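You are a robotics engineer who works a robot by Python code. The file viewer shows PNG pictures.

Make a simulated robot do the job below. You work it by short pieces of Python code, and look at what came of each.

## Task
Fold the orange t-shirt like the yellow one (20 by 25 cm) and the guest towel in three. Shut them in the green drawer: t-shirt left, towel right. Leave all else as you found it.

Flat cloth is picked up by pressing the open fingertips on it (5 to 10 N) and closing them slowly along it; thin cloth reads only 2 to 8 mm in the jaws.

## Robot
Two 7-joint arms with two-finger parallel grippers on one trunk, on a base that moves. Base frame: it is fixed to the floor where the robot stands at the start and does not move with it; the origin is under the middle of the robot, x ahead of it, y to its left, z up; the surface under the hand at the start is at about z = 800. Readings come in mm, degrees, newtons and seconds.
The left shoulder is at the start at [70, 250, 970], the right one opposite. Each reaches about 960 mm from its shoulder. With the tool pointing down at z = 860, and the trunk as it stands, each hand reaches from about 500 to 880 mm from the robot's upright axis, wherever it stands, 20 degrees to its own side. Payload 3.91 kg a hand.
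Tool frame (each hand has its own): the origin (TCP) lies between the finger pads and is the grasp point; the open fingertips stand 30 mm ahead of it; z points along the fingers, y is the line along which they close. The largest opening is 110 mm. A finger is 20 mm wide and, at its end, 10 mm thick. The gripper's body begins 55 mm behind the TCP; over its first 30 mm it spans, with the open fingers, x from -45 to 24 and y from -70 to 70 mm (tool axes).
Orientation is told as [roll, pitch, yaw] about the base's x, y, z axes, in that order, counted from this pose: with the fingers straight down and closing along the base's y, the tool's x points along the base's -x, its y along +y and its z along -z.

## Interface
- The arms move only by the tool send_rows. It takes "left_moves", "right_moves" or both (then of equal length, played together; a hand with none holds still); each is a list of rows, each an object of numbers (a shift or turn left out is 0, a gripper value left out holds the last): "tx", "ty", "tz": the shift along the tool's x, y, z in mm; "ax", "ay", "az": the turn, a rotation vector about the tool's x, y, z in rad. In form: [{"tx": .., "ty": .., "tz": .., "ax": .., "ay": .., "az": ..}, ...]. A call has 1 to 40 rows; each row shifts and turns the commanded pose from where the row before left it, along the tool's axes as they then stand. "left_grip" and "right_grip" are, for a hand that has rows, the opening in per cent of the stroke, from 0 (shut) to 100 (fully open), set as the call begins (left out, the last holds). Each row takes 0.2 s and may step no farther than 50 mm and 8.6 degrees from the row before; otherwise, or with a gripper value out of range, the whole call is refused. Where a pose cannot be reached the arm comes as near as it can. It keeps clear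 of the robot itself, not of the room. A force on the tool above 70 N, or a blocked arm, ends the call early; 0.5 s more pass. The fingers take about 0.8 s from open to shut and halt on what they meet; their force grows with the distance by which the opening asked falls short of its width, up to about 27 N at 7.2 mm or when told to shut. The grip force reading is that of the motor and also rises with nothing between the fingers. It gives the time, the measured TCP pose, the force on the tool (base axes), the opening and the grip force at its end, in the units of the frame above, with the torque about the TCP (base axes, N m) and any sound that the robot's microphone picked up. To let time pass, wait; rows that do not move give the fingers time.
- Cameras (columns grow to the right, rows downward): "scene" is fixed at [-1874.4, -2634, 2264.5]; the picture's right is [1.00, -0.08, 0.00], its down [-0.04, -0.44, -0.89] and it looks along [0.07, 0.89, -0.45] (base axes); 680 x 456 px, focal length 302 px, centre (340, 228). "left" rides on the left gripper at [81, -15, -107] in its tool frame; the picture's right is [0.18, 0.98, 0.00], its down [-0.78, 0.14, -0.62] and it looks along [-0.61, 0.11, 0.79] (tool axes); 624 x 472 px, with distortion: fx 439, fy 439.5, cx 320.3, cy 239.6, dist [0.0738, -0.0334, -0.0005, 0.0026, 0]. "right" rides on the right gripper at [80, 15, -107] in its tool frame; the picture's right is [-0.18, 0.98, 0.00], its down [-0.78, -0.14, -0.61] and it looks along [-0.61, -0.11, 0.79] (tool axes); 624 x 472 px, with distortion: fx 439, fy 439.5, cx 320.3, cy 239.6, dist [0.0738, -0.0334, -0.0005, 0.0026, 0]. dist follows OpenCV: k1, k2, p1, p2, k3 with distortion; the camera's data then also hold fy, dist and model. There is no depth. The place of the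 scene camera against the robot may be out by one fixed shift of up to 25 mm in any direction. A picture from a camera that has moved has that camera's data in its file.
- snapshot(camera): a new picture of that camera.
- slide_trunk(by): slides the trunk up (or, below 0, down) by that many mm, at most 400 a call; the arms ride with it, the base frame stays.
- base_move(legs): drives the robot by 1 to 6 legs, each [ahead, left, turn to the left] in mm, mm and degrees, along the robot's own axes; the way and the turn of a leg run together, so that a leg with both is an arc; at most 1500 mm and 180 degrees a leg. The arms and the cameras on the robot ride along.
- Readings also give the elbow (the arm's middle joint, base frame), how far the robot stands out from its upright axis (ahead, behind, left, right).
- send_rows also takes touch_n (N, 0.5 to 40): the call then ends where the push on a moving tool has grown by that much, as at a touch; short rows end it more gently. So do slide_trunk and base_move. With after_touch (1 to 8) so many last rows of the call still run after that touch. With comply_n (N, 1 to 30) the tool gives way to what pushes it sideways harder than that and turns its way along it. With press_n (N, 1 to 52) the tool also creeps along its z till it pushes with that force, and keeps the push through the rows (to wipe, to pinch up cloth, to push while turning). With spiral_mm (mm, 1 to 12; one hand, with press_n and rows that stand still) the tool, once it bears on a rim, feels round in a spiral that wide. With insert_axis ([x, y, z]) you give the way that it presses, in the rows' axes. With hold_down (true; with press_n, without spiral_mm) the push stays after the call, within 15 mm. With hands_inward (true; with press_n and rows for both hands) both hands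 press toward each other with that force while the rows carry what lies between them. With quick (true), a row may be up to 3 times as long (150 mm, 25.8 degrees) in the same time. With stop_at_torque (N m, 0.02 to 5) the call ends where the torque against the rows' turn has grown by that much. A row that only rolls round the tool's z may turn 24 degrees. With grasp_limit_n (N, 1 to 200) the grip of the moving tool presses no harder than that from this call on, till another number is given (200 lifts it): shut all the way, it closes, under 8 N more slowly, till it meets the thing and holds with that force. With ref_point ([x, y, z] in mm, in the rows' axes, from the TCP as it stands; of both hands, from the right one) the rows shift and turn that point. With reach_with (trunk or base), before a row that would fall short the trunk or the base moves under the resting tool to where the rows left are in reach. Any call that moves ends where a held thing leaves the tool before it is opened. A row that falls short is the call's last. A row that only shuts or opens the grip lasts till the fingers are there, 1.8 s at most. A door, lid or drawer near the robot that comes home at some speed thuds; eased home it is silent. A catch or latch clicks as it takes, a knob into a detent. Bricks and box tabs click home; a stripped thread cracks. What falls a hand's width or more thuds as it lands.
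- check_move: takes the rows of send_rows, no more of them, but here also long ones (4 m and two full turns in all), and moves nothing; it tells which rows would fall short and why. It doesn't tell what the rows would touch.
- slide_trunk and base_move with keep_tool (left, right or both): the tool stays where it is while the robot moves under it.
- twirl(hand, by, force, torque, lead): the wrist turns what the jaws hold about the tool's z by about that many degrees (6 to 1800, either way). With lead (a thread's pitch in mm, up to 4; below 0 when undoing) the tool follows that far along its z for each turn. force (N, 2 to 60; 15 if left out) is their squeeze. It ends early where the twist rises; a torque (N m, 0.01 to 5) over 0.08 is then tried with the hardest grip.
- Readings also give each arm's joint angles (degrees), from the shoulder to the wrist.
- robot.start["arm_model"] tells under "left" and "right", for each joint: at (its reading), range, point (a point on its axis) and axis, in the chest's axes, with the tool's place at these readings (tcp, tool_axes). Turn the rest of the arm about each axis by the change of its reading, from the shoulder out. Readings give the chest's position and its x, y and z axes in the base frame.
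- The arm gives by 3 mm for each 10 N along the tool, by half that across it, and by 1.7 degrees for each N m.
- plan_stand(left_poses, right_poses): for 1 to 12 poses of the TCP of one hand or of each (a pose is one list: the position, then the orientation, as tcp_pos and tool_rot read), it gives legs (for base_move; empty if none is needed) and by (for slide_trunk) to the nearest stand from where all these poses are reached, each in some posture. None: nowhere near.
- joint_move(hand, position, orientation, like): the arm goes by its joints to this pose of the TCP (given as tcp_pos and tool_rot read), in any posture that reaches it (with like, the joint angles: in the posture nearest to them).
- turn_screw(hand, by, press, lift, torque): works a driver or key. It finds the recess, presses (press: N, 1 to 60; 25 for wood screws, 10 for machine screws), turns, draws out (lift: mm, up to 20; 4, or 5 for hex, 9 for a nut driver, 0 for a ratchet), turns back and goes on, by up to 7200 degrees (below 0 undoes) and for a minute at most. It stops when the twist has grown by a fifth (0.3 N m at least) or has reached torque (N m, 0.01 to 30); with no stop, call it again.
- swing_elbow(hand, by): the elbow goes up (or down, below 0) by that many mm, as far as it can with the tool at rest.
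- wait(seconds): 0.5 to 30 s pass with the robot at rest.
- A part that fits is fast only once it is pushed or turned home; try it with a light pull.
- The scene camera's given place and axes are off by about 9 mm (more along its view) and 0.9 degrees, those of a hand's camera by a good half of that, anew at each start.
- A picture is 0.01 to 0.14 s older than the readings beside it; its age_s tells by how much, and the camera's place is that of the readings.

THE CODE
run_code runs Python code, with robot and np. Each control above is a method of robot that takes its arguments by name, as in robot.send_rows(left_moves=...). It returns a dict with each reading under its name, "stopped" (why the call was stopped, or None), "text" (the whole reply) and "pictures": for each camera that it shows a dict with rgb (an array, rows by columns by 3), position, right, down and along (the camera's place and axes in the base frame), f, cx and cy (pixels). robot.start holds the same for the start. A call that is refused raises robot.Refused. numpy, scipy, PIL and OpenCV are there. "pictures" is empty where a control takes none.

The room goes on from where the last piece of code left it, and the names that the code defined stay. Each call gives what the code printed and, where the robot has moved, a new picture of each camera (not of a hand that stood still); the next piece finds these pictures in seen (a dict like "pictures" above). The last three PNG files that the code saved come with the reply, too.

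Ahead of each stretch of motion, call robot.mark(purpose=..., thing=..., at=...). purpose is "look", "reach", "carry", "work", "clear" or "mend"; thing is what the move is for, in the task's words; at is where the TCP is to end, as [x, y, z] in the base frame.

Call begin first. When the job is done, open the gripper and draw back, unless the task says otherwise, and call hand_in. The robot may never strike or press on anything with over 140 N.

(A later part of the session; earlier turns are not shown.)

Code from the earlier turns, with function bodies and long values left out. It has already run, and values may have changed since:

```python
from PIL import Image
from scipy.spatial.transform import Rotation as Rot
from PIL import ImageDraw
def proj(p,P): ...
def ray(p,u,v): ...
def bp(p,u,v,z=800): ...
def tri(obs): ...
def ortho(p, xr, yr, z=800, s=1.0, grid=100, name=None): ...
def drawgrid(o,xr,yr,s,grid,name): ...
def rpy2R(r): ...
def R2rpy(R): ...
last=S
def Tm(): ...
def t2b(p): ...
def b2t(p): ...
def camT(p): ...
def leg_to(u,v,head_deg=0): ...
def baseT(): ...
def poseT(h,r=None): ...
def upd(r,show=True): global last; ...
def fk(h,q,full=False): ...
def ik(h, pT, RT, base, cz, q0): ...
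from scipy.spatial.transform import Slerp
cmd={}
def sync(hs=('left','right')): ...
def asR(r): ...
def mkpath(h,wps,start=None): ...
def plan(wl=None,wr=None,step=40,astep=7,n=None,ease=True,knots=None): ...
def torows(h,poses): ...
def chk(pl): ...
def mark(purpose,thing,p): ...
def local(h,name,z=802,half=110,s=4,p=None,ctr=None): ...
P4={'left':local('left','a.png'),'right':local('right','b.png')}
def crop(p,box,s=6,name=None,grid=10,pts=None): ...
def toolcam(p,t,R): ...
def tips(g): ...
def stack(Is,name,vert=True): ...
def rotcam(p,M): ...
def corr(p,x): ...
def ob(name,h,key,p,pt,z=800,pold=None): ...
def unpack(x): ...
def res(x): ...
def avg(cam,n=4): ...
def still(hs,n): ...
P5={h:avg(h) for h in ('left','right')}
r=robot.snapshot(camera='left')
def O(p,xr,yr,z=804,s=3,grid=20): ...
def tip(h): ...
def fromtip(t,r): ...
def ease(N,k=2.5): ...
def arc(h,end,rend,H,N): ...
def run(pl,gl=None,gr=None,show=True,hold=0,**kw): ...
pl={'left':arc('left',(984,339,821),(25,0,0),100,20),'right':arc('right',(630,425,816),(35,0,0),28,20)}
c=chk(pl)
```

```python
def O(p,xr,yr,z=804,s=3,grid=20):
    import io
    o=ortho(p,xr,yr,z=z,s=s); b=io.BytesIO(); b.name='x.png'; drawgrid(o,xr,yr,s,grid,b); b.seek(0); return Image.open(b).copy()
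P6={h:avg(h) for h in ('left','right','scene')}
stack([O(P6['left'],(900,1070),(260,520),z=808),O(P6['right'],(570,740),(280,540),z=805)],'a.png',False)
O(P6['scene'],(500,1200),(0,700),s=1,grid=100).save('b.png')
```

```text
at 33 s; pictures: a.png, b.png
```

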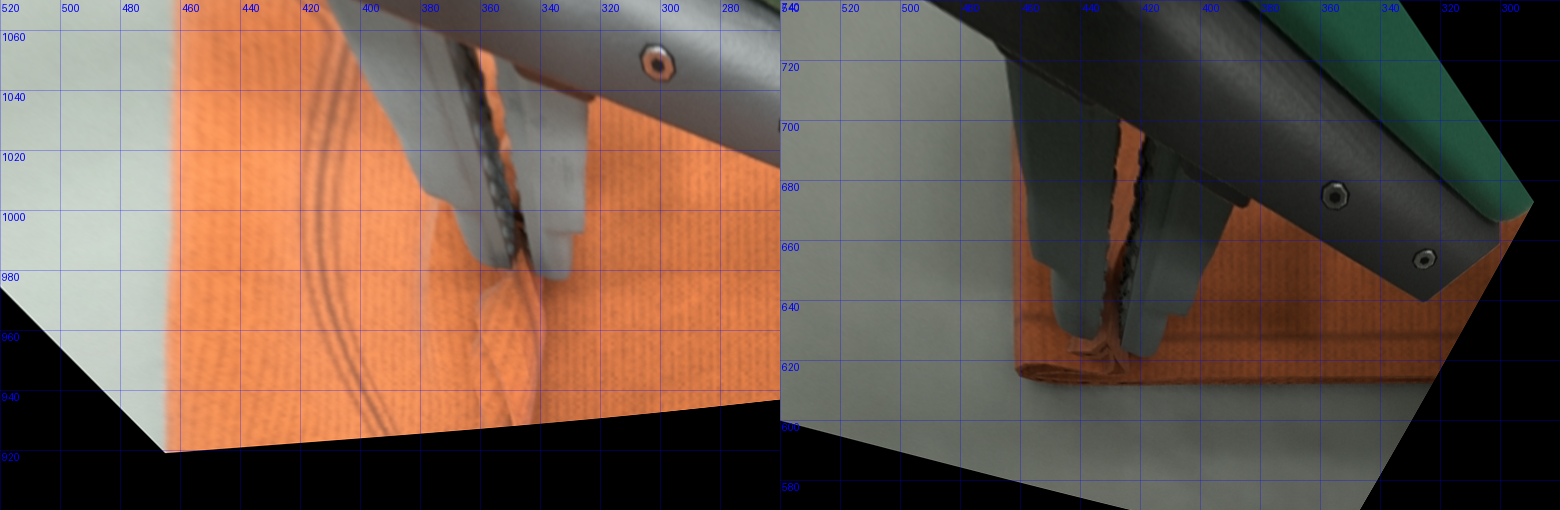

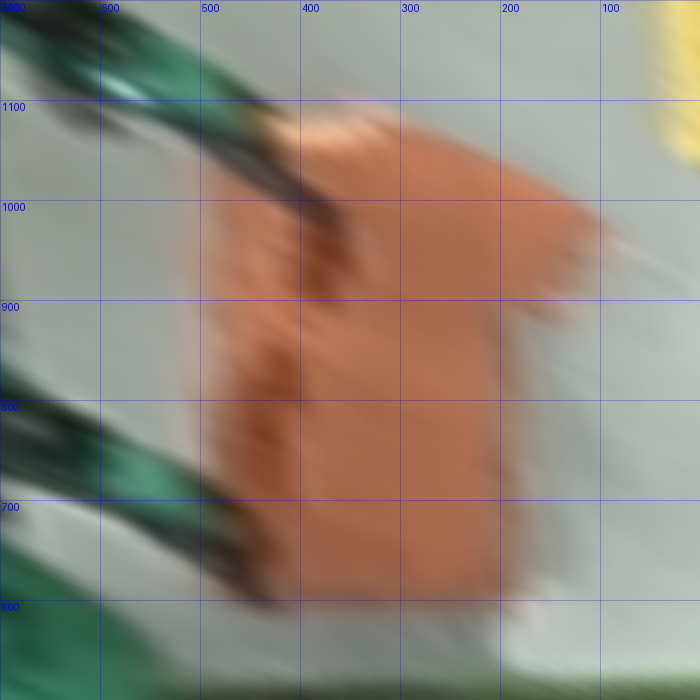

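```python
def release(h,d,nh=2):
    # hold while opening, then slide off along d and rise
    p,R=cmd[h];d=np.asarray(d,float)
    return [(p+[0,0,2],R),(p+[0,0,4]+2*d,R),(p+[0,0,5]+12*d,R),(p+[0,0,8]+28*d,R),(p+[0,0,20]+45*d,R)]
def chain(pre,wl=None,wr=None,**kw):
    sv=dict(cmd)
    for h in pre: cmd[h]=pre[h][-1]
    pl=plan(wl,wr,**kw); cmd.update(sv)
    return {h:pre[h]+pl[h] for h in pl}
pre={h:release(h,(0,-1,0)) for h in ('left','right')}
pl=chain(pre,[((880,320,1000),(0,0,0))],[((660,230,980),(0,0,0))],step=35)
c=chk(pl)
if 'every row is in reach' in c['text']:
    mark('clear','orange t-shirt',[880,320,1000])
    run(pl,gl=30,gr=28)
    P7={h:avg(h) for h in ('left','right')}
    O(P7['left'],(820,1140),(60,560),z=806,s=2.4).save('a.png');O(P7['right'],(590,900),(60,560),z=806,s=2.4).save('b.png')
```

```text
check: every row is in reach
t 36.1 stopped: None baseT [324.6 352.1  -0.9] chest z 1129.6
  left [880.1 320.2 995.9] [ 0.2 -0.1 -0. ] F [0.3 0.2 0.5] gap 32.7 gf 0.1 q [90, 15, -82, 94, 91, -98, 80]
  right [659.3 229.4 976. ] [ 0.4  0.2 -0.3] F [ 0.1  0.2 -0.1] gap 30.8 gf 0.1 q [136, 27, -127, 141, 110, -53, 92]
at 36 s; pictures: scene, right, left, a.png, b.png
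```

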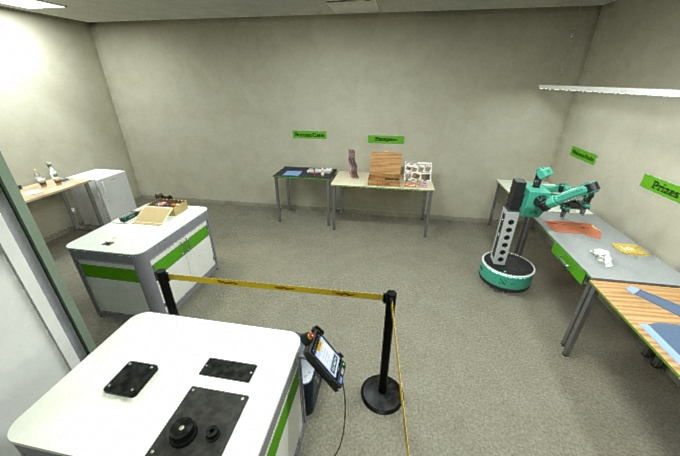

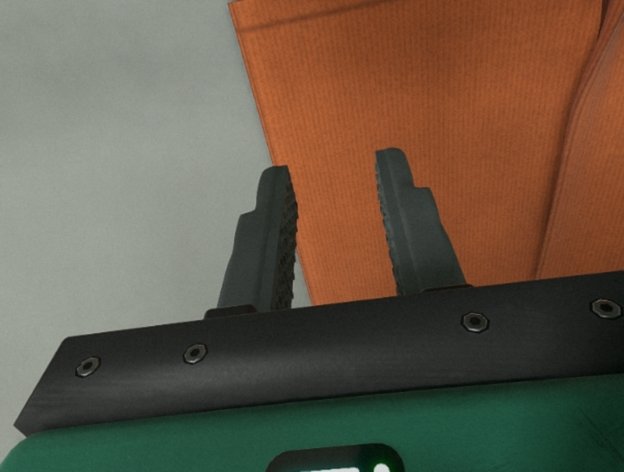

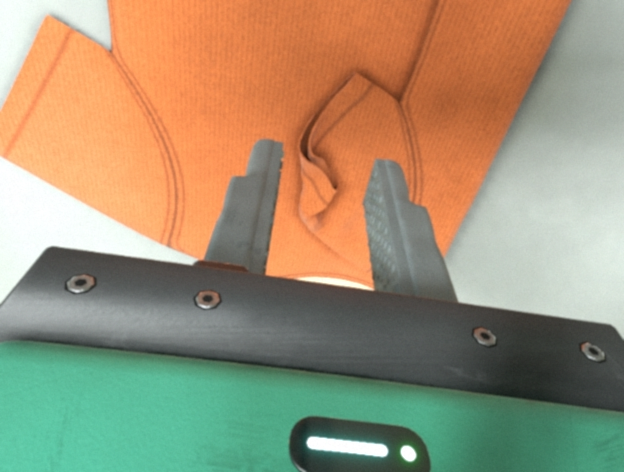

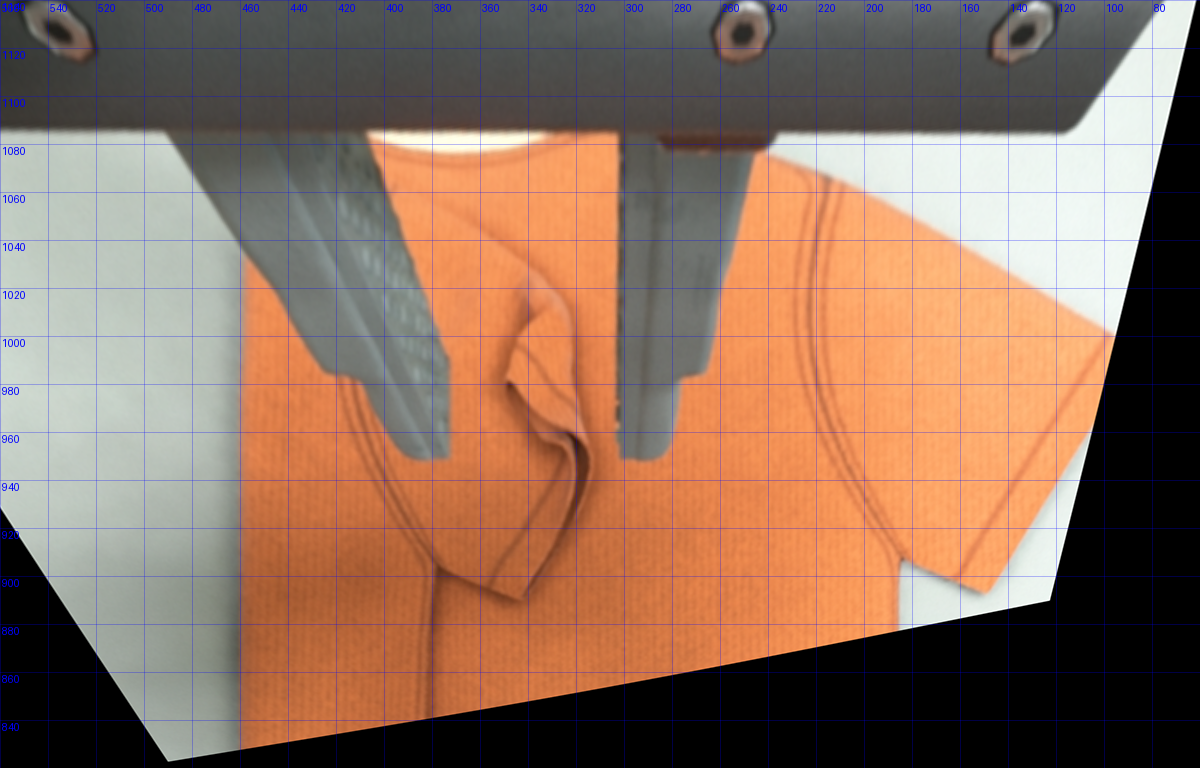

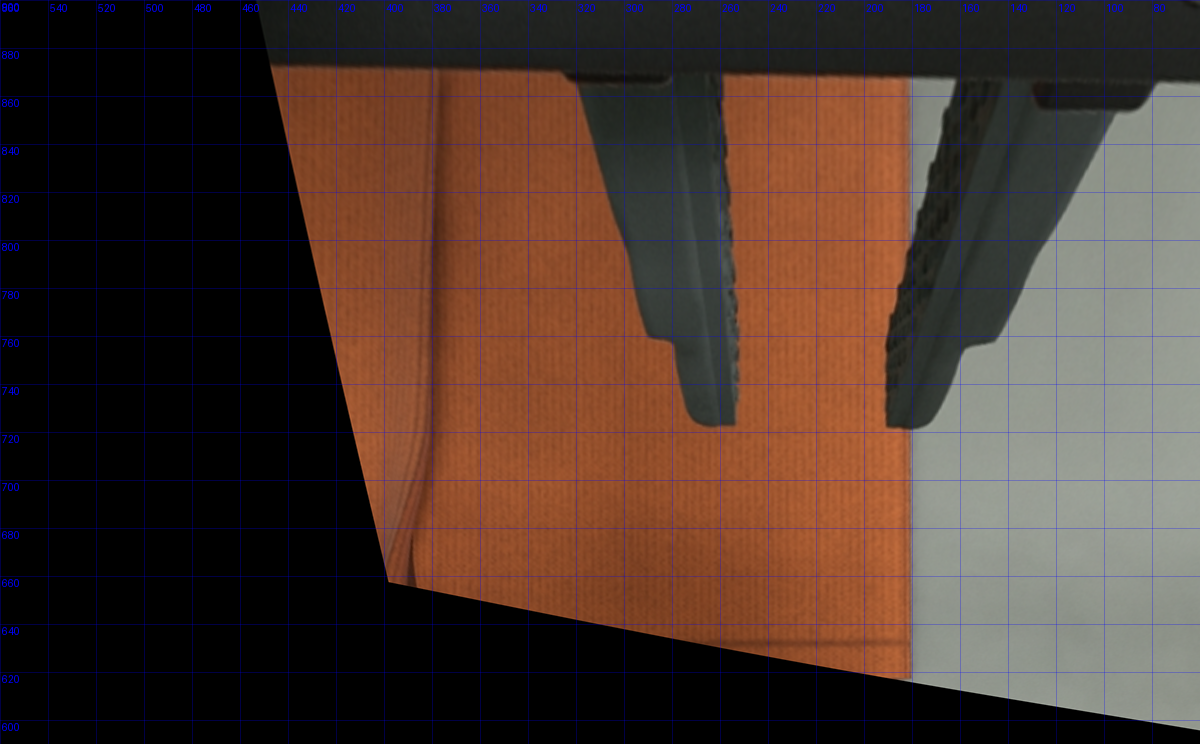

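```python
Z=(0,0,0)
pl1=plan([((975,395,890),Z),((985,388,846),Z)],[((700,120,990),Z),((740,70,990),Z)],step=35)
pre={'left':pl1['left']+[(np.array([985,v,843.]),rpy2R(Z)) for v in (378,364,350,336,322,308,294,280)],
     'right':pl1['right']+[(np.array([740+10*i,70-2*i,990.]),rpy2R(Z)) for i in range(1,9)]}
pl=chain(pre,[((950,275,900),Z),((780,345,1040),Z)],[((870,60,975),Z),((987,117,895),Z)],step=35)
print(len(pl['left']));c=chk(pl)
if 'every row is in reach' in c['text']:
    mark('work','orange t-shirt, smooth the sleeve tip',[985,280,843])
    run(pl,gr=30)
    P8={h:avg(h) for h in ('left','right')}
    O(P8['left'],(720,1060),(160,560),z=808,s=2.4).save('a.png');local('right','b.png',z=804,p=P8['right'])
```

```text
27
check: every row is in reach
t 42.0 stopped: None baseT [324.6 352.1  -0.9] chest z 1128.1
  left [ 780.4  344.3 1037.2] [ 0.3  0.1 -0. ] F [ 0.1 -0.1  0.2] gap 32.7 gf 0.1 q [96, 20, -81, 112, 100, -99, 94]
  right [986.6 117.1 889.1] [ 0.1  0.1 -0.2] F [ 0.1 -0.2 -0.1] gap 33.8 gf 0.1 q [106, 33, -122, 85, 107, -68, 44]
at 42 s; pictures: scene, right, left, a.png, b.png
```

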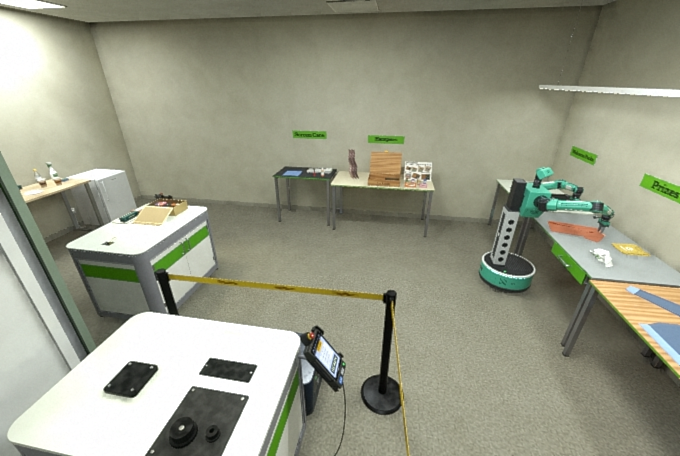

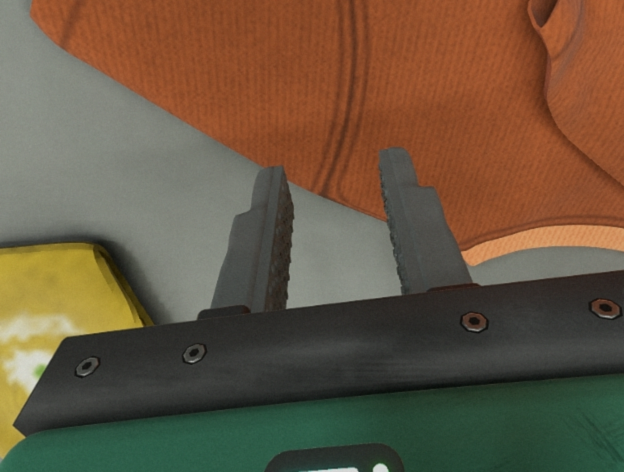

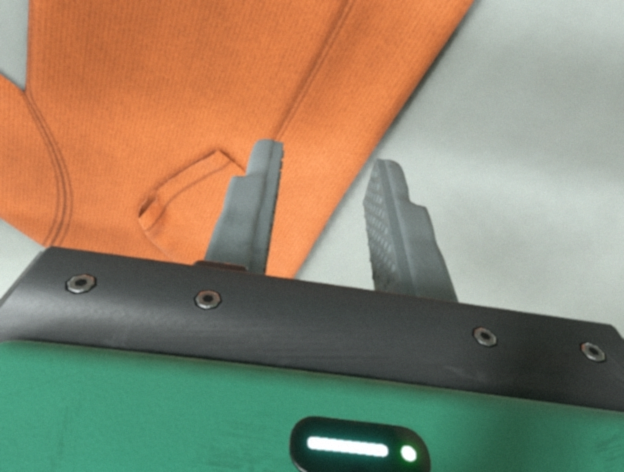

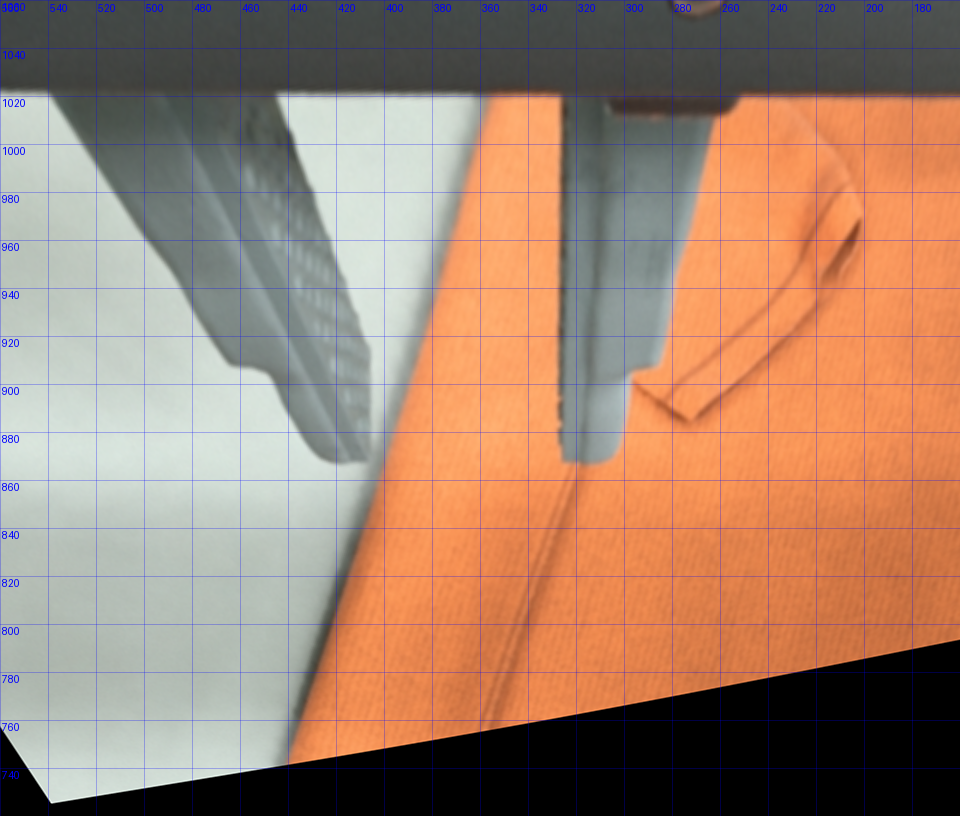

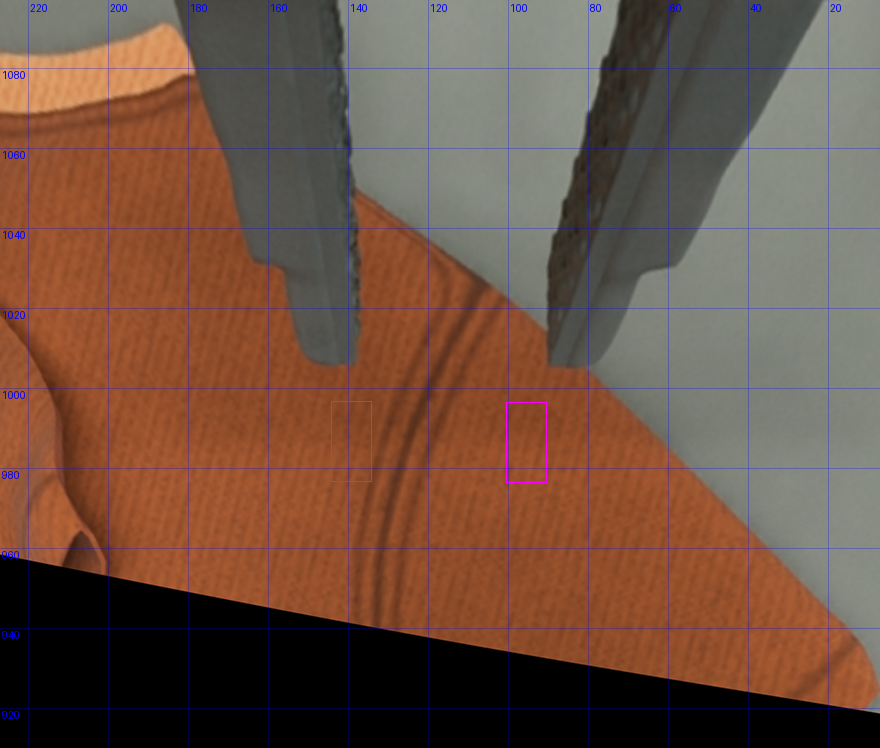

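```python
P8['scene']=avg('scene')
stack([O(P8['scene'],(500,1150),(-100,600),s=1,grid=50),O(P8['left'],(500,1150),(-100,600),z=805,s=1,grid=50)],'a.png',False)
O(P8['right'],(880,1120),(-100,320),z=803,s=3).save('b.png')
print('R armpit',bp(P8['left'],25,90,804).round(1))
for uv in [(473,0),(385,145),(297,275)]: print('fold',bp(P8['left'],*uv,805).round(1))
for uv in [(30,0),(26,88)]: print('R side',bp(P8['left'],*uv,803).round(1))
```

```text
R armpit [864.4 123.9 804. ]
fold [742.2 441.2 805. ]
fold [856.  411.6 805. ]
fold [1017.4  360.2  805. ]
R side [798.6 141.1 803. ]
R side [863.1 124.5 803. ]
at 42 s; pictures: a.png, b.png
```

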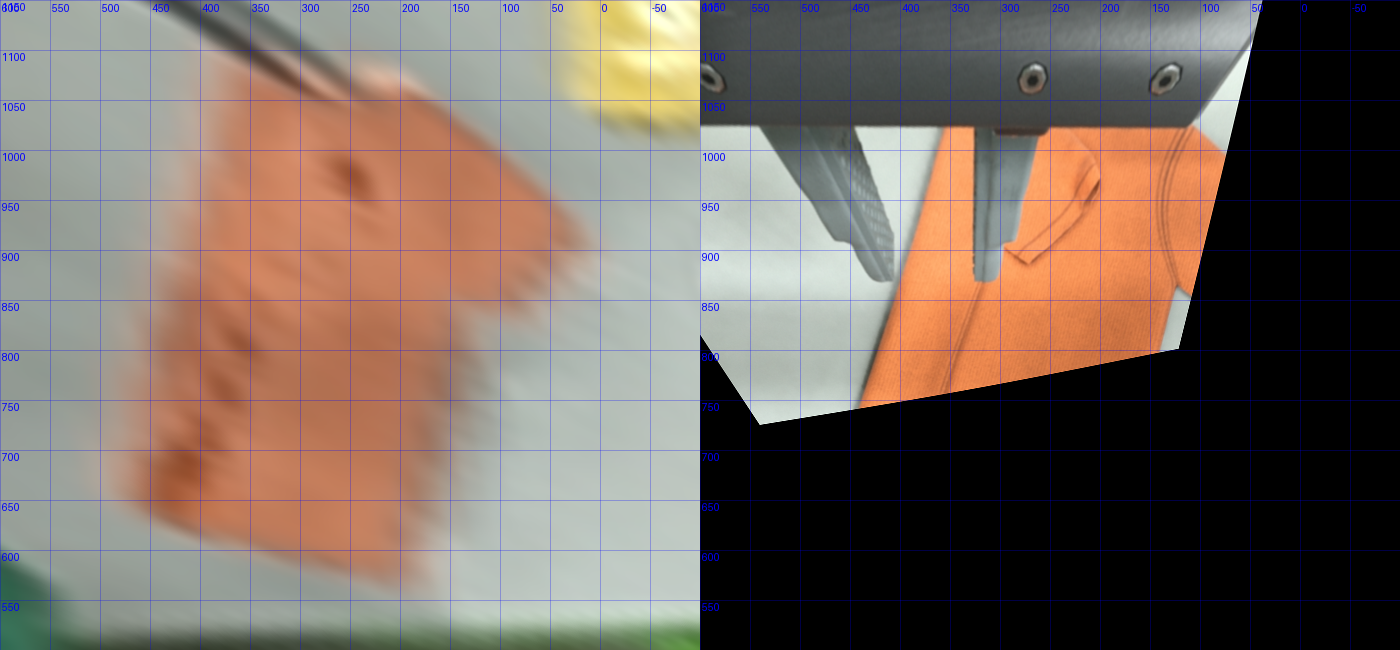

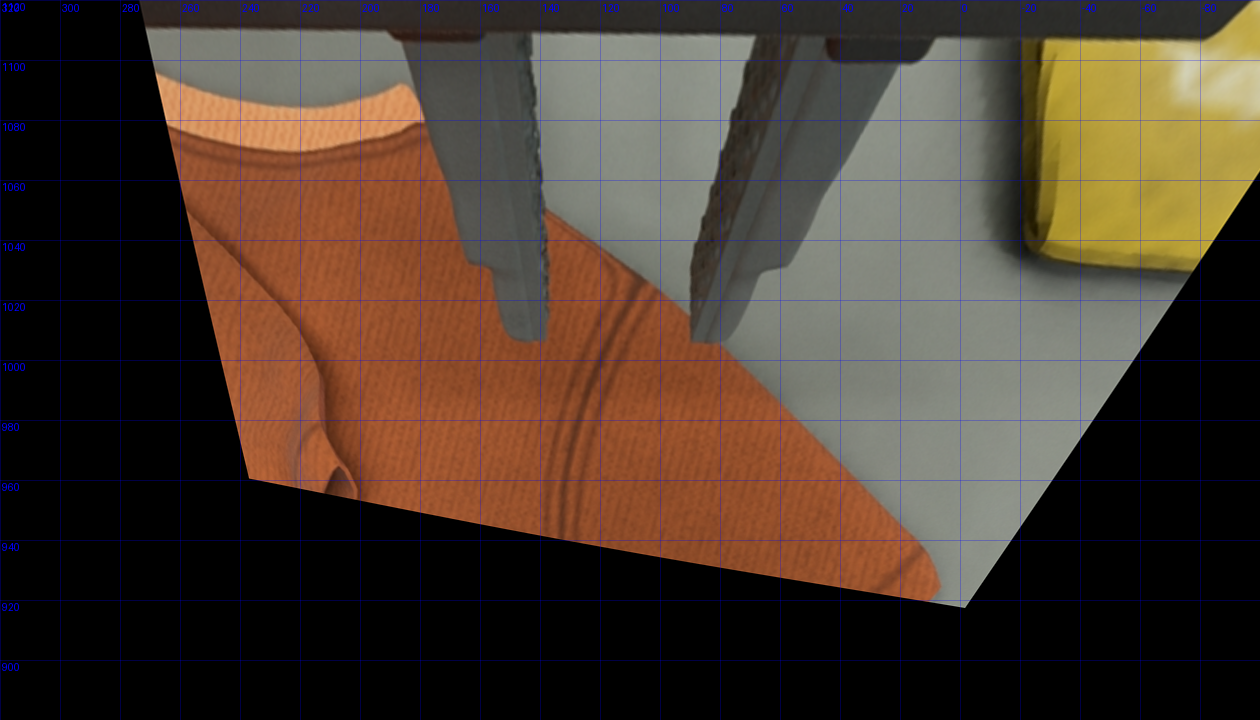

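```python
SA=-15.5
def Sm(a=None): return Rot.from_euler('z',SA if a is None else a,degrees=True).as_matrix()
def s2t(p): return Sm()@np.asarray(p,float)
def t2s(p): return Sm().T@np.asarray(p,float)
def sR(r): return Sm()@rpy2R(r)
def camS(p): return rotcam(p,Sm().T)
sync()
pl=plan([(s2t((523,372,890)),sR(Z))],[(s2t((886,281,885)),sR(Z))],step=35)
c=chk(pl)
if 'every row is in reach' in c['text']:
    mark('reach','orange t-shirt, right sleeve and hem corner',s2t((886,281,885)))
    run(pl,gl=26,gr=27); sync()
def localS(h,p=None,z=804,half=100,s=3.5,lo=60,hi=100):
    p=p or avg(h); t,R=poseT(h); t=t2s(t);R=Sm().T@R
    xr=(round(t[0]-lo),round(t[0]+hi));yr=(round(t[1]-half),round(t[1]+half))
    I=O(camS(p),xr,yr,z=z,s=s);D=ImageDraw.Draw(I);g=last[h+'_finger_gap']/2
    for sg in (-1,1):
        pts=np.array([t+R@np.array([a,sg*b,30]) for a,b in [(-10,g),(10,g),(10,g+10),(-10,g+10)]])
        D.polygon([((yr[1]-q[1])*s,(xr[1]-q[0])*s) for q in pts],outline=(0,255,255))
    return I
P9={h:avg(h) for h in ('left','right')}
stack([localS('left',P9['left']),localS('right',P9['right'])],'a.png',False)
```

```text
check: every row is in reach
t 44.9 stopped: None baseT [324.6 352.1  -0.9] chest z 1130.0
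  left [603.1 218.8 889.4] [  0.    0.  -15.2] F [0.3 0.3 0.3] gap 28.9 gf 0.0 q [84, -5, -95, 118, 83, -89, 109]
  right [928.8  33.3 885. ] [  0.3   0.  -15.1] F [ 0.  -0.1 -0.2] gap 29.7 gf 0.0 q [108, 47, -124, 96, 100, -69, 58]
at 45 s; pictures: scene, right, left, a.png
```

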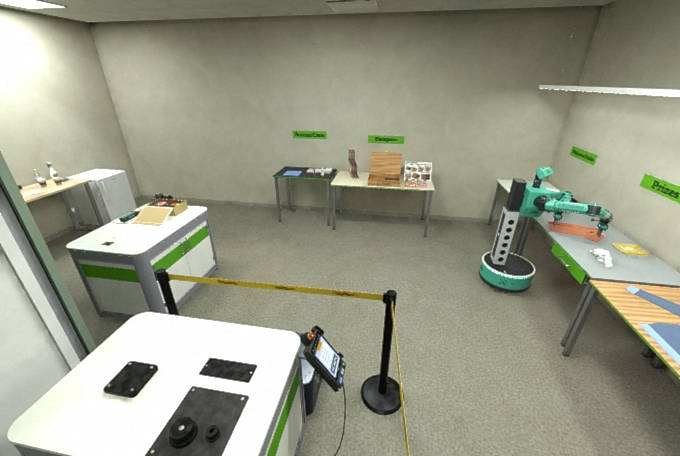

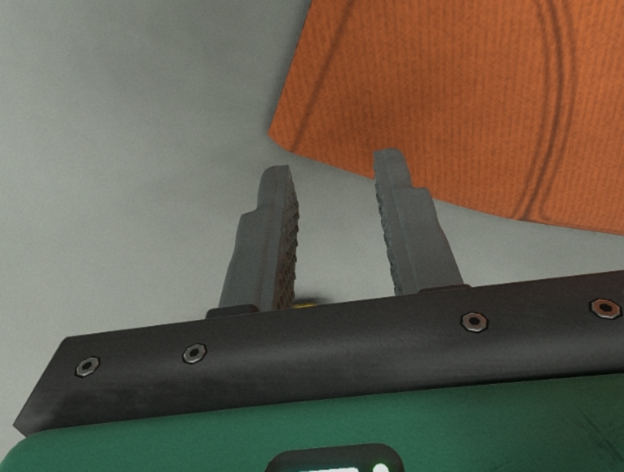

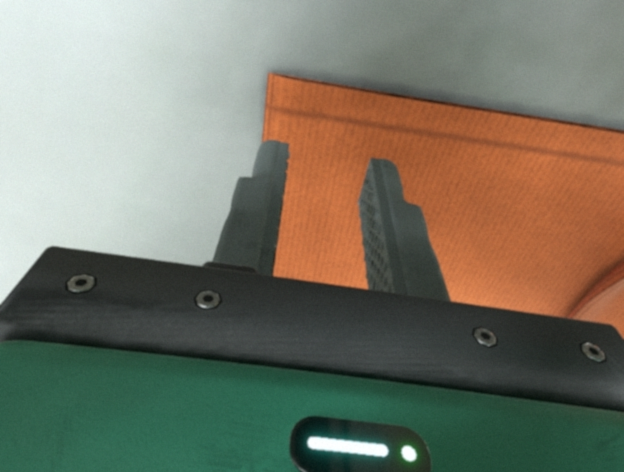

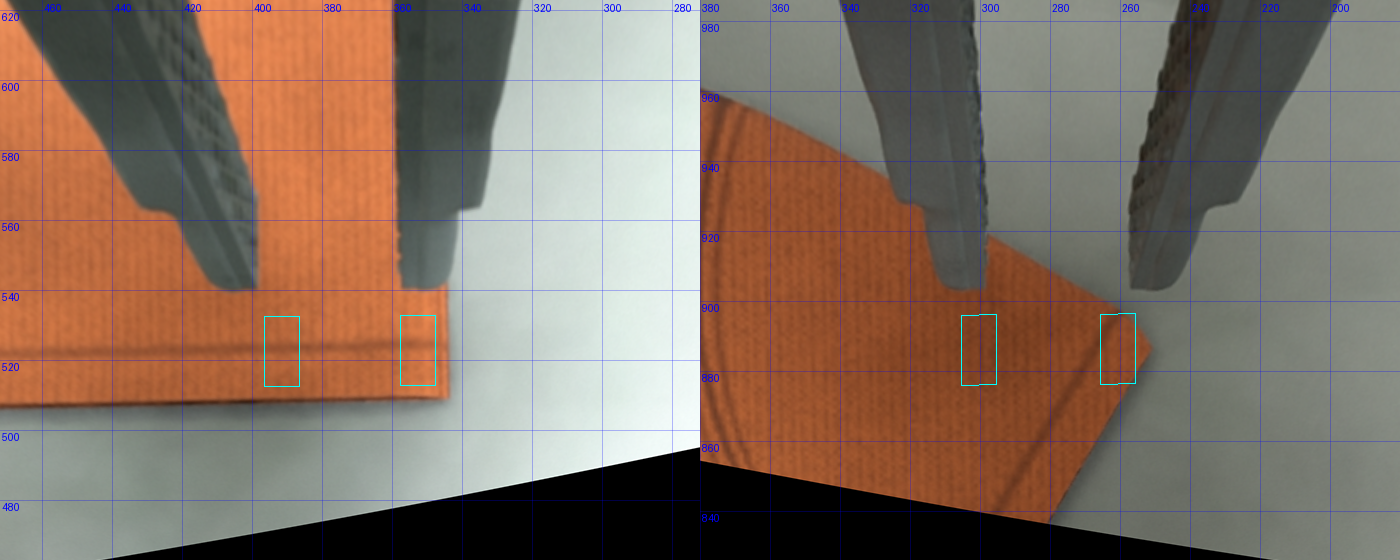

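```python
def pinch(hs,steps,n=7):
    run(still(hs,5),press_n=n,show=False)
    for i,g in enumerate(steps):
        lastone=i==len(steps)-1
        r=run(still(hs,4 if lastone else 2),gl=g if 'left' in hs else None,gr=g if 'right' in hs else None,press_n=n,show=lastone)
    for h in hs:
        p,R=poseT(h); cmd[h]=(p+R[:,2]*0.3*n+R[:,2]*1.5,R)   # the aim lies a little below the pressed tool
    return r
mark('reach','orange t-shirt, right sleeve and hem corner',s2t((885,275,832)))
run(plan([(s2t((521,363,839)),sR(Z))],[(s2t((885,275,839)),sR(Z))],step=25),show=False)
mark('work','orange t-shirt, pinch the right side',s2t((885,275,832)))
r=pinch(['left','right'],[15,0])
P10={h:avg(h) for h in ('left','right')}
stack([localS('left',P10['left']),localS('right',P10['right'])],'a.png',False)
```

```text
t 54.1 stopped: None baseT [324.6 352.1  -0.9] chest z 1128.5
  left [598.5 210.4 834.2] [ -0.1  -0.3 -15.7] F [0.9 0.1 7.2] gap 4.1 gf 27.0 q [80, -6, -101, 115, 77, -86, 108]
  right [926.7  29.7 829.9] [ -0.3  -0.2 -15.5] F [-0.2 -0.7  6.7] gap 5.7 gf 2.2 q [103, 46, -126, 95, 97, -64, 59]
at 54 s; pictures: scene, right, left, a.png
```

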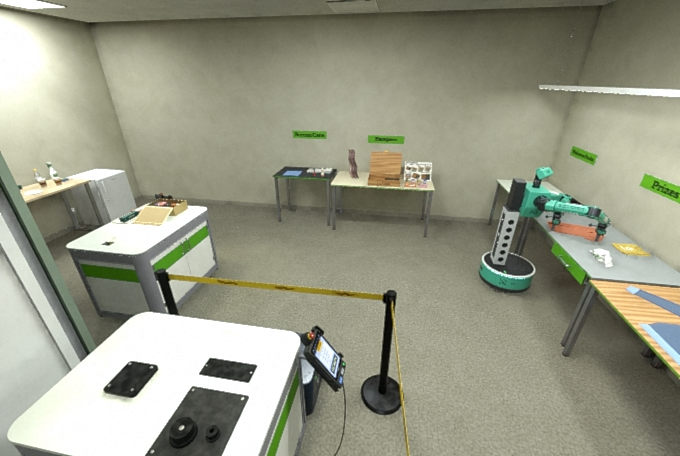

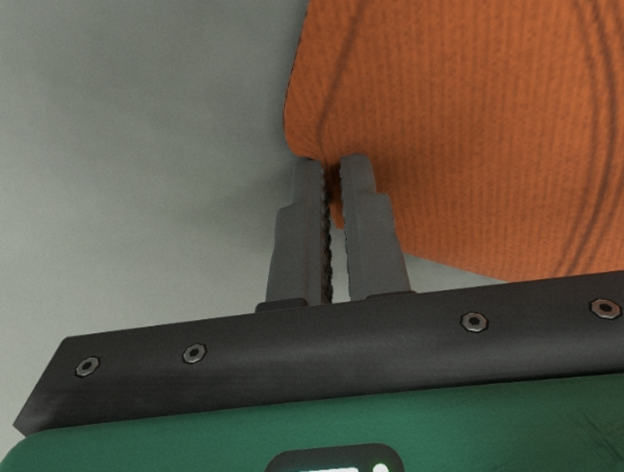

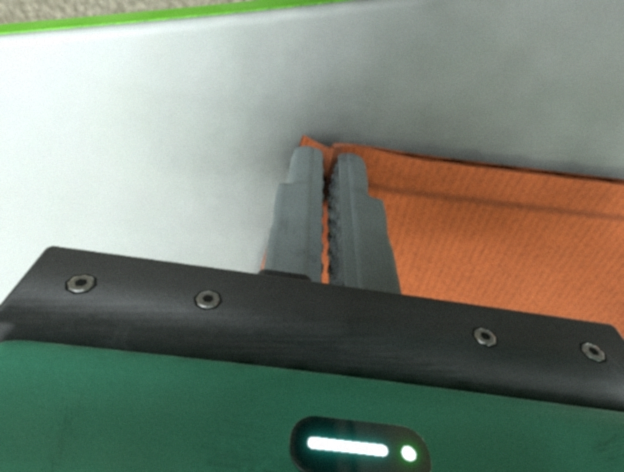

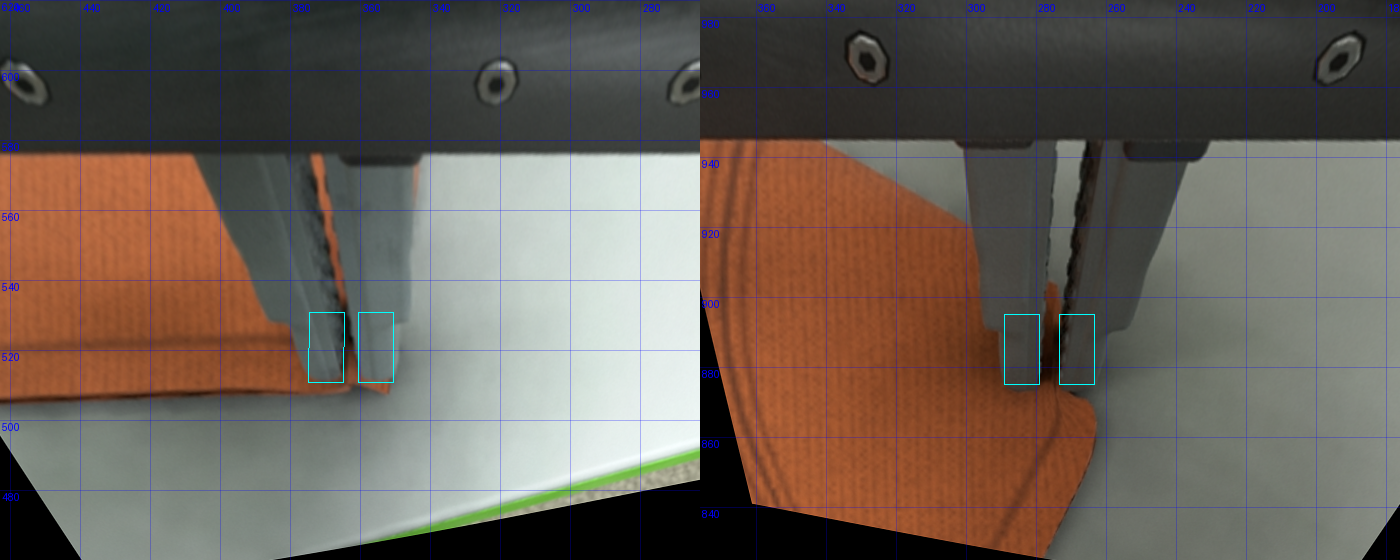

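```python
pl={'left':arc('left',s2t((521,450,819)),sR((-35,0,0)),30,20),'right':arc('right',s2t((885,532,823)),sR((-30,0,0)),100,20)}
c=chk(pl)
if 'every row is in reach' in c['text']:
    mark('work','orange t-shirt, fold the right side in',pl['right'][-1][0])
    run(pl); sync()
    P11={h:avg(h) for h in ('left','right')}
    stack([localS('left',P11['left'],half=120,s=3),localS('right',P11['right'],z=807,half=180,s=2.5)],'a.png',False)
```

```text
check: every row is in reach
t 59.3 stopped: None baseT [324.6 352.1  -0.9] chest z 1128.7
  left [627.2 310.6 844.3] [-35.    0.2 -15.7] F [-0.  -0.3  0.3] gap 4.1 gf 27.6 q [68, 30, -94, 134, 66, -57, 90]
  right [999.3 289.  848.9] [-29.9   0.2 -15.6] F [-0.8  1.1 -0.8] gap 2.7 gf 26.4 q [97, -4, -126, 55, 106, -92, 67]
at 59 s; pictures: scene, right, left, a.png
```

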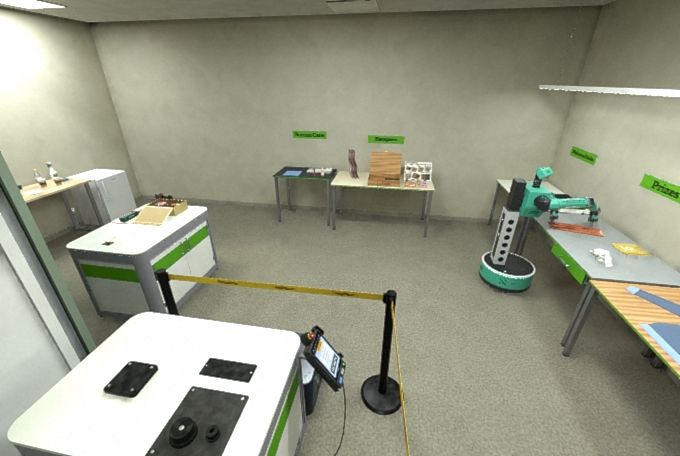

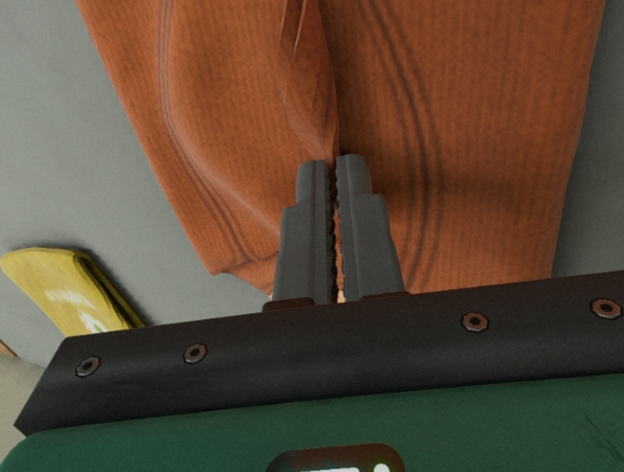

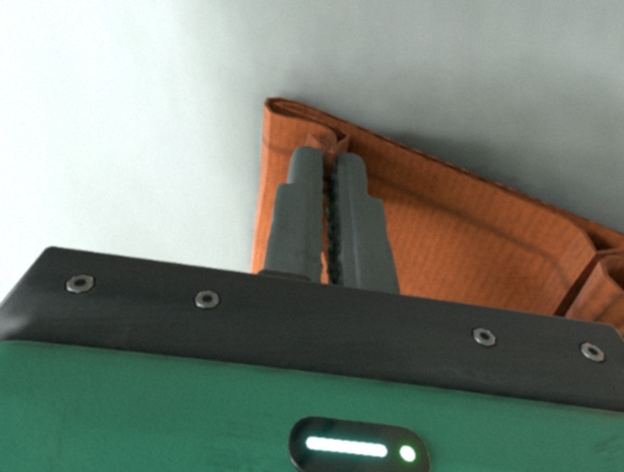

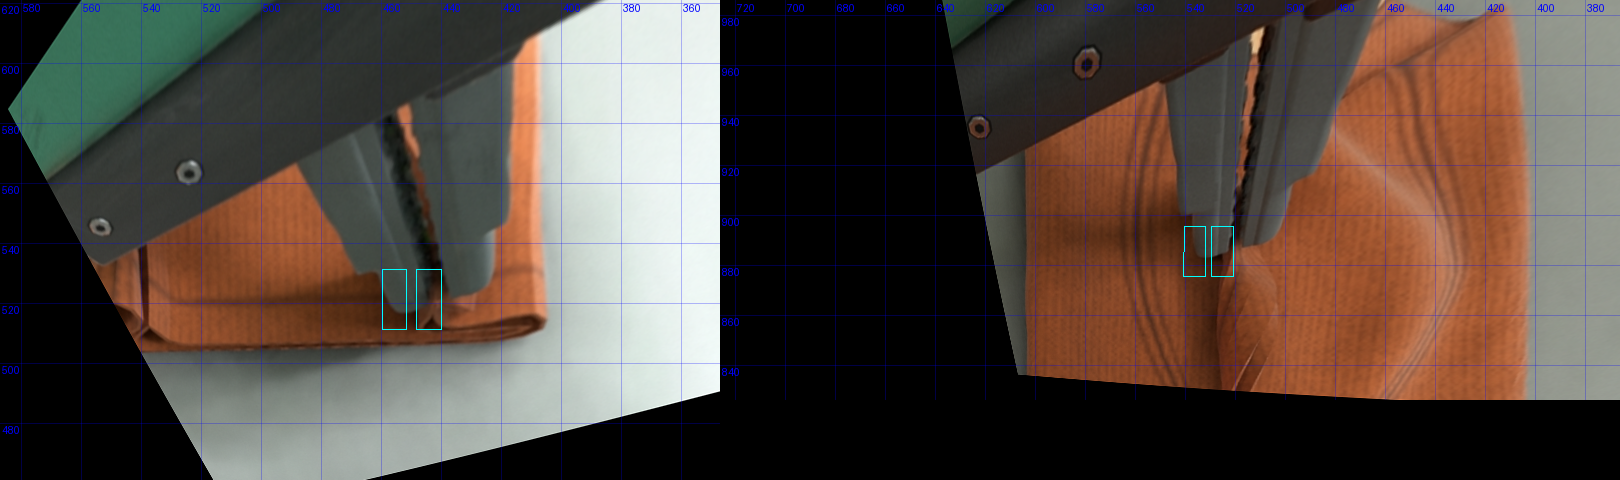

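```python
def unroll(h,d,ztip,rend,L=48,n=9):
    # d: unit direction away from the fold (table frame)
    t0=tip(h);d=np.asarray(d,float);sl=Slerp([0,1],Rot.from_matrix(np.array([cmd[h][1],asR(rend)])));out=[]
    ang=np.degrees(Rot.from_matrix(cmd[h][1].T@asR(rend)).magnitude());k=max(3,int(np.ceil(ang/7.2)))
    for i in range(1,n+1):
        f=min(1,i/k); t=t0+d*L*(i/n)**1.3; t[2]=t0[2]+(ztip-t0[2])*f**2+5*np.sin(np.pi*f)*(ang/35)
        out.append(fromtip(t,sl(f).as_matrix()))
    return out
bdir=s2t((0,1,0))
pre={'left':unroll('left',bdir,814.5,sR(Z),L=46),'right':unroll('right',bdir,817,sR(Z),L=48)}
pl=chain(pre,[(s2t((521,500,885)),sR(Z)),(s2t((530,570,1060)),sR(Z))],[(s2t((880,578,890)),sR(Z)),(s2t((780,430,1090)),sR(Z))],step=35)
c=chk(pl)
if 'every row is in reach' in c['text']:
    mark('clear','orange t-shirt',pl['right'][-1][0])
    run(pl,gl=22,gr=22); sync()
    P12={h:avg(h) for h in ('left','right')}
    O(camS(P12['left']),(470,820),(350,700),z=807,s=2.4).save('a.png');O(camS(P12['right']),(720,1080),(350,700),z=809,s=2.4).save('b.png')
```

```text
check: every row is in reach
t 64.5 stopped: None baseT [324.6 352.1  -0.9] chest z 1129.2
  left [ 663.6  406.5 1060.8] [ -0.    0.2 -15.4] F [ 0.2 -0.   0.4] gap 24.0 gf 0.0 q [100, 27, -76, 132, 109, -98, 93]
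  right [ 866.9  206.  1090.1] [ -0.2   0.1 -15.6] F [-0.2  0.  -0.4] gap 23.8 gf 0.1 q [123, 34, -109, 103, 116, -85, 78]
at 65 s; pictures: scene, right, left, a.png, b.png
```

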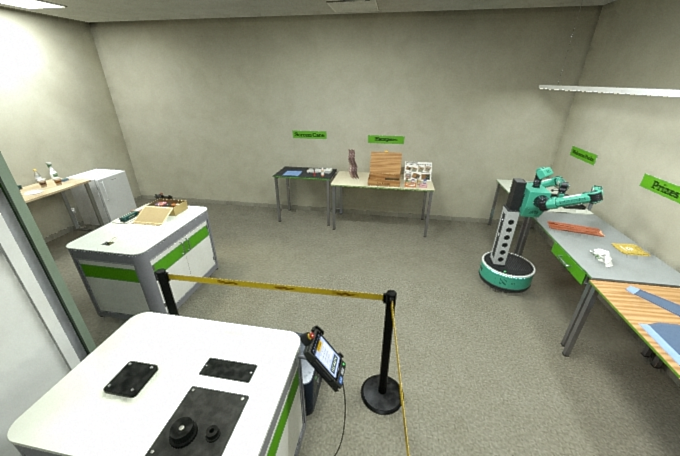

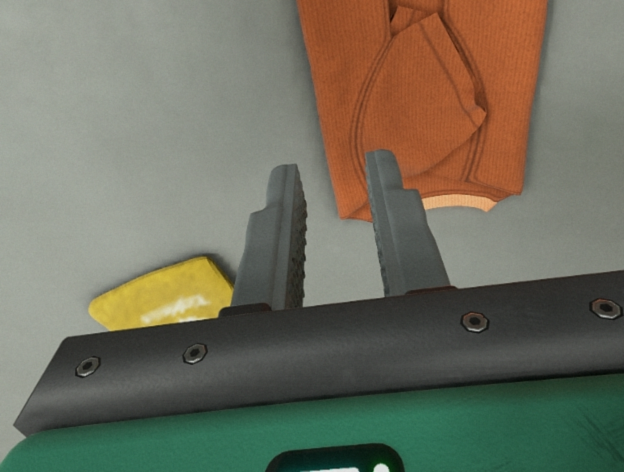

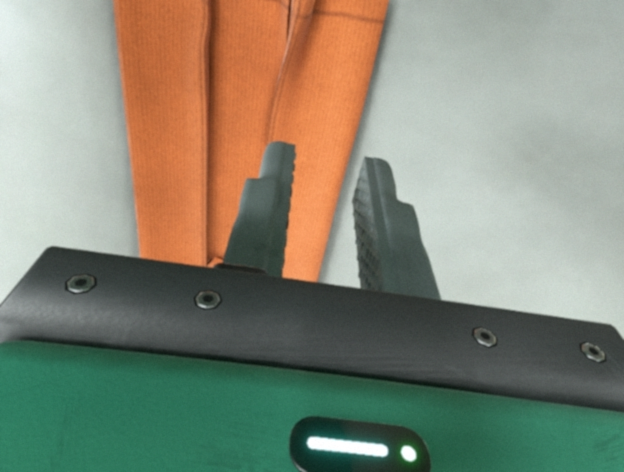

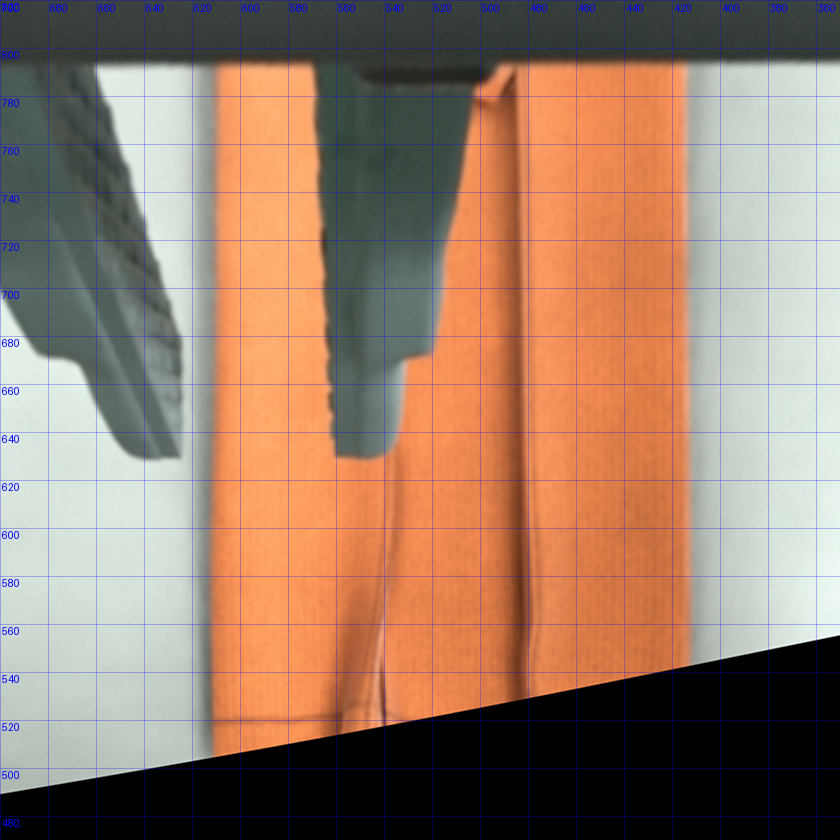

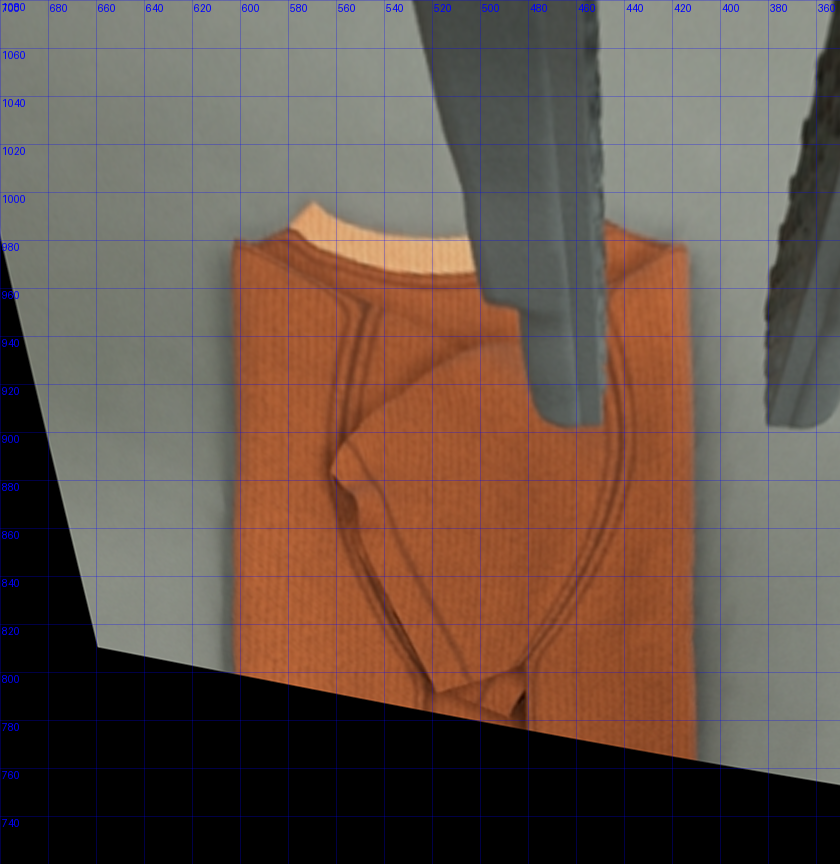

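```python
def sY(yaw,lean): return Sm()@Rot.from_euler('y',lean,degrees=True).as_matrix()@rpy2R((0,0,yaw))
for Bs in [np.r_[s2t((205,508,0))[:2],SA],np.r_[s2t((225,508,0))[:2],SA]]:
  print('base',Bs.round())
  for h,yw,b in (('left',-90,586),('right',90,429)):
    q=np.array(last[h+'_joint angles'])
    for a,z,ln in [(948,860,0),(948,803,0),(770,950,-10),(598,830,-20),(535,828,0)]:
        p,R=fromtip(s2t((a,b,z)),sY(yw,ln))
        q,e,m,el=ik(h,p,R,Bs,1130,q); print('  ',h,a,z,ln,q.round(),round(e,1),round(m),el.round())
```

```text
base [333. 435. -16.]
   left 948 860 0 [ 87.  13. -93.  57.  90. -85. -46.] 0.0 30 [ 863.  620. 1109.]
   left 948 803 0 [ 83.  12. -95.  54.  88. -81. -47.] 0.0 34 [ 860.  614. 1080.]
   left 770 950 -10 [ 94.  30. -90. 107.  85. -89. -13.] 0.0 26 [ 856.  740. 1158.]
   left 598 830 -20 [  80.   30. -100.  138.   54.  -93.   19.] 0.0 6 [ 852.  740. 1065.]
   left 535 828 0 [ 77.  31. -95. 137.  75. -90.  16.] 0.0 7 [ 848.  747. 1052.]
   right 948 860 0 [  95.   12. -109.   57.  104.  -77.  -47.] 0.0 35 [ 695.   12. 1157.]
   right 948 803 0 [  90.   11. -111.   55.  103.  -73.  -48.] 0.0 34 [ 699.   18. 1125.]
   right 770 950 -10 [ 109.   29. -108.  107.   94.  -75.  -13.] 0.0 37 [ 615.  -82. 1243.]
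   right 598 830 -20 [  94.   27. -113.  138.   58.  -81.   27.] 0.0 6 [ 639.  -78. 1149.]
   right 535 828 0 [  91.   29. -108.  137.   78.  -77.   19.] 0.0 7 [ 630.  -89. 1135.]
base [353. 429. -16.]
   left 948 860 0 [ 87.  15. -93.  63.  89. -85. -42.] 0.0 30 [ 884.  633. 1110.]
   left 948 803 0 [ 83.  14. -95.  61.  87. -81. -43.] 0.0 34 [ 881.  627. 1081.]
   left 770 950 -10 [ 95.  31. -90. 111.  85. -89. -10.] 0.0 26 [ 875.  740. 1159.]
   left 598 830 -20 [  80.   28. -101.  140.   54.  -95.   23.] 0.0 4 [ 872.  727. 1062.]
   left 535 828 0 [ 77.  30. -95. 139.  74. -91.  20.] 0.0 5 [ 868.  735. 1047.]
   right 948 860 0 [  95.   14. -110.   63.  103.  -76.  -43.] 0.0 37 [ 707.   -9. 1163.]
   right 948 803 0 [  91.   13. -111.   61.  101.  -72.  -44.] 0.0 36 [ 711.   -3. 1132.]
   right 770 950 -10 [ 109.   29. -108.  111.   93.  -75.  -10.] 0.0 33 [ 630.  -91. 1246.]
   right 598 830 -20 [  93.   25. -114.  141.   57.  -83.   30.] 0.0 3 [ 665.  -76. 1147.]
   right 535 828 0 [  91.   28. -108.  140.   77.  -78.   23.] 0.0 4 [ 654.  -89. 1132.]
at 65 s; pictures: none, as the robot has not moved
```

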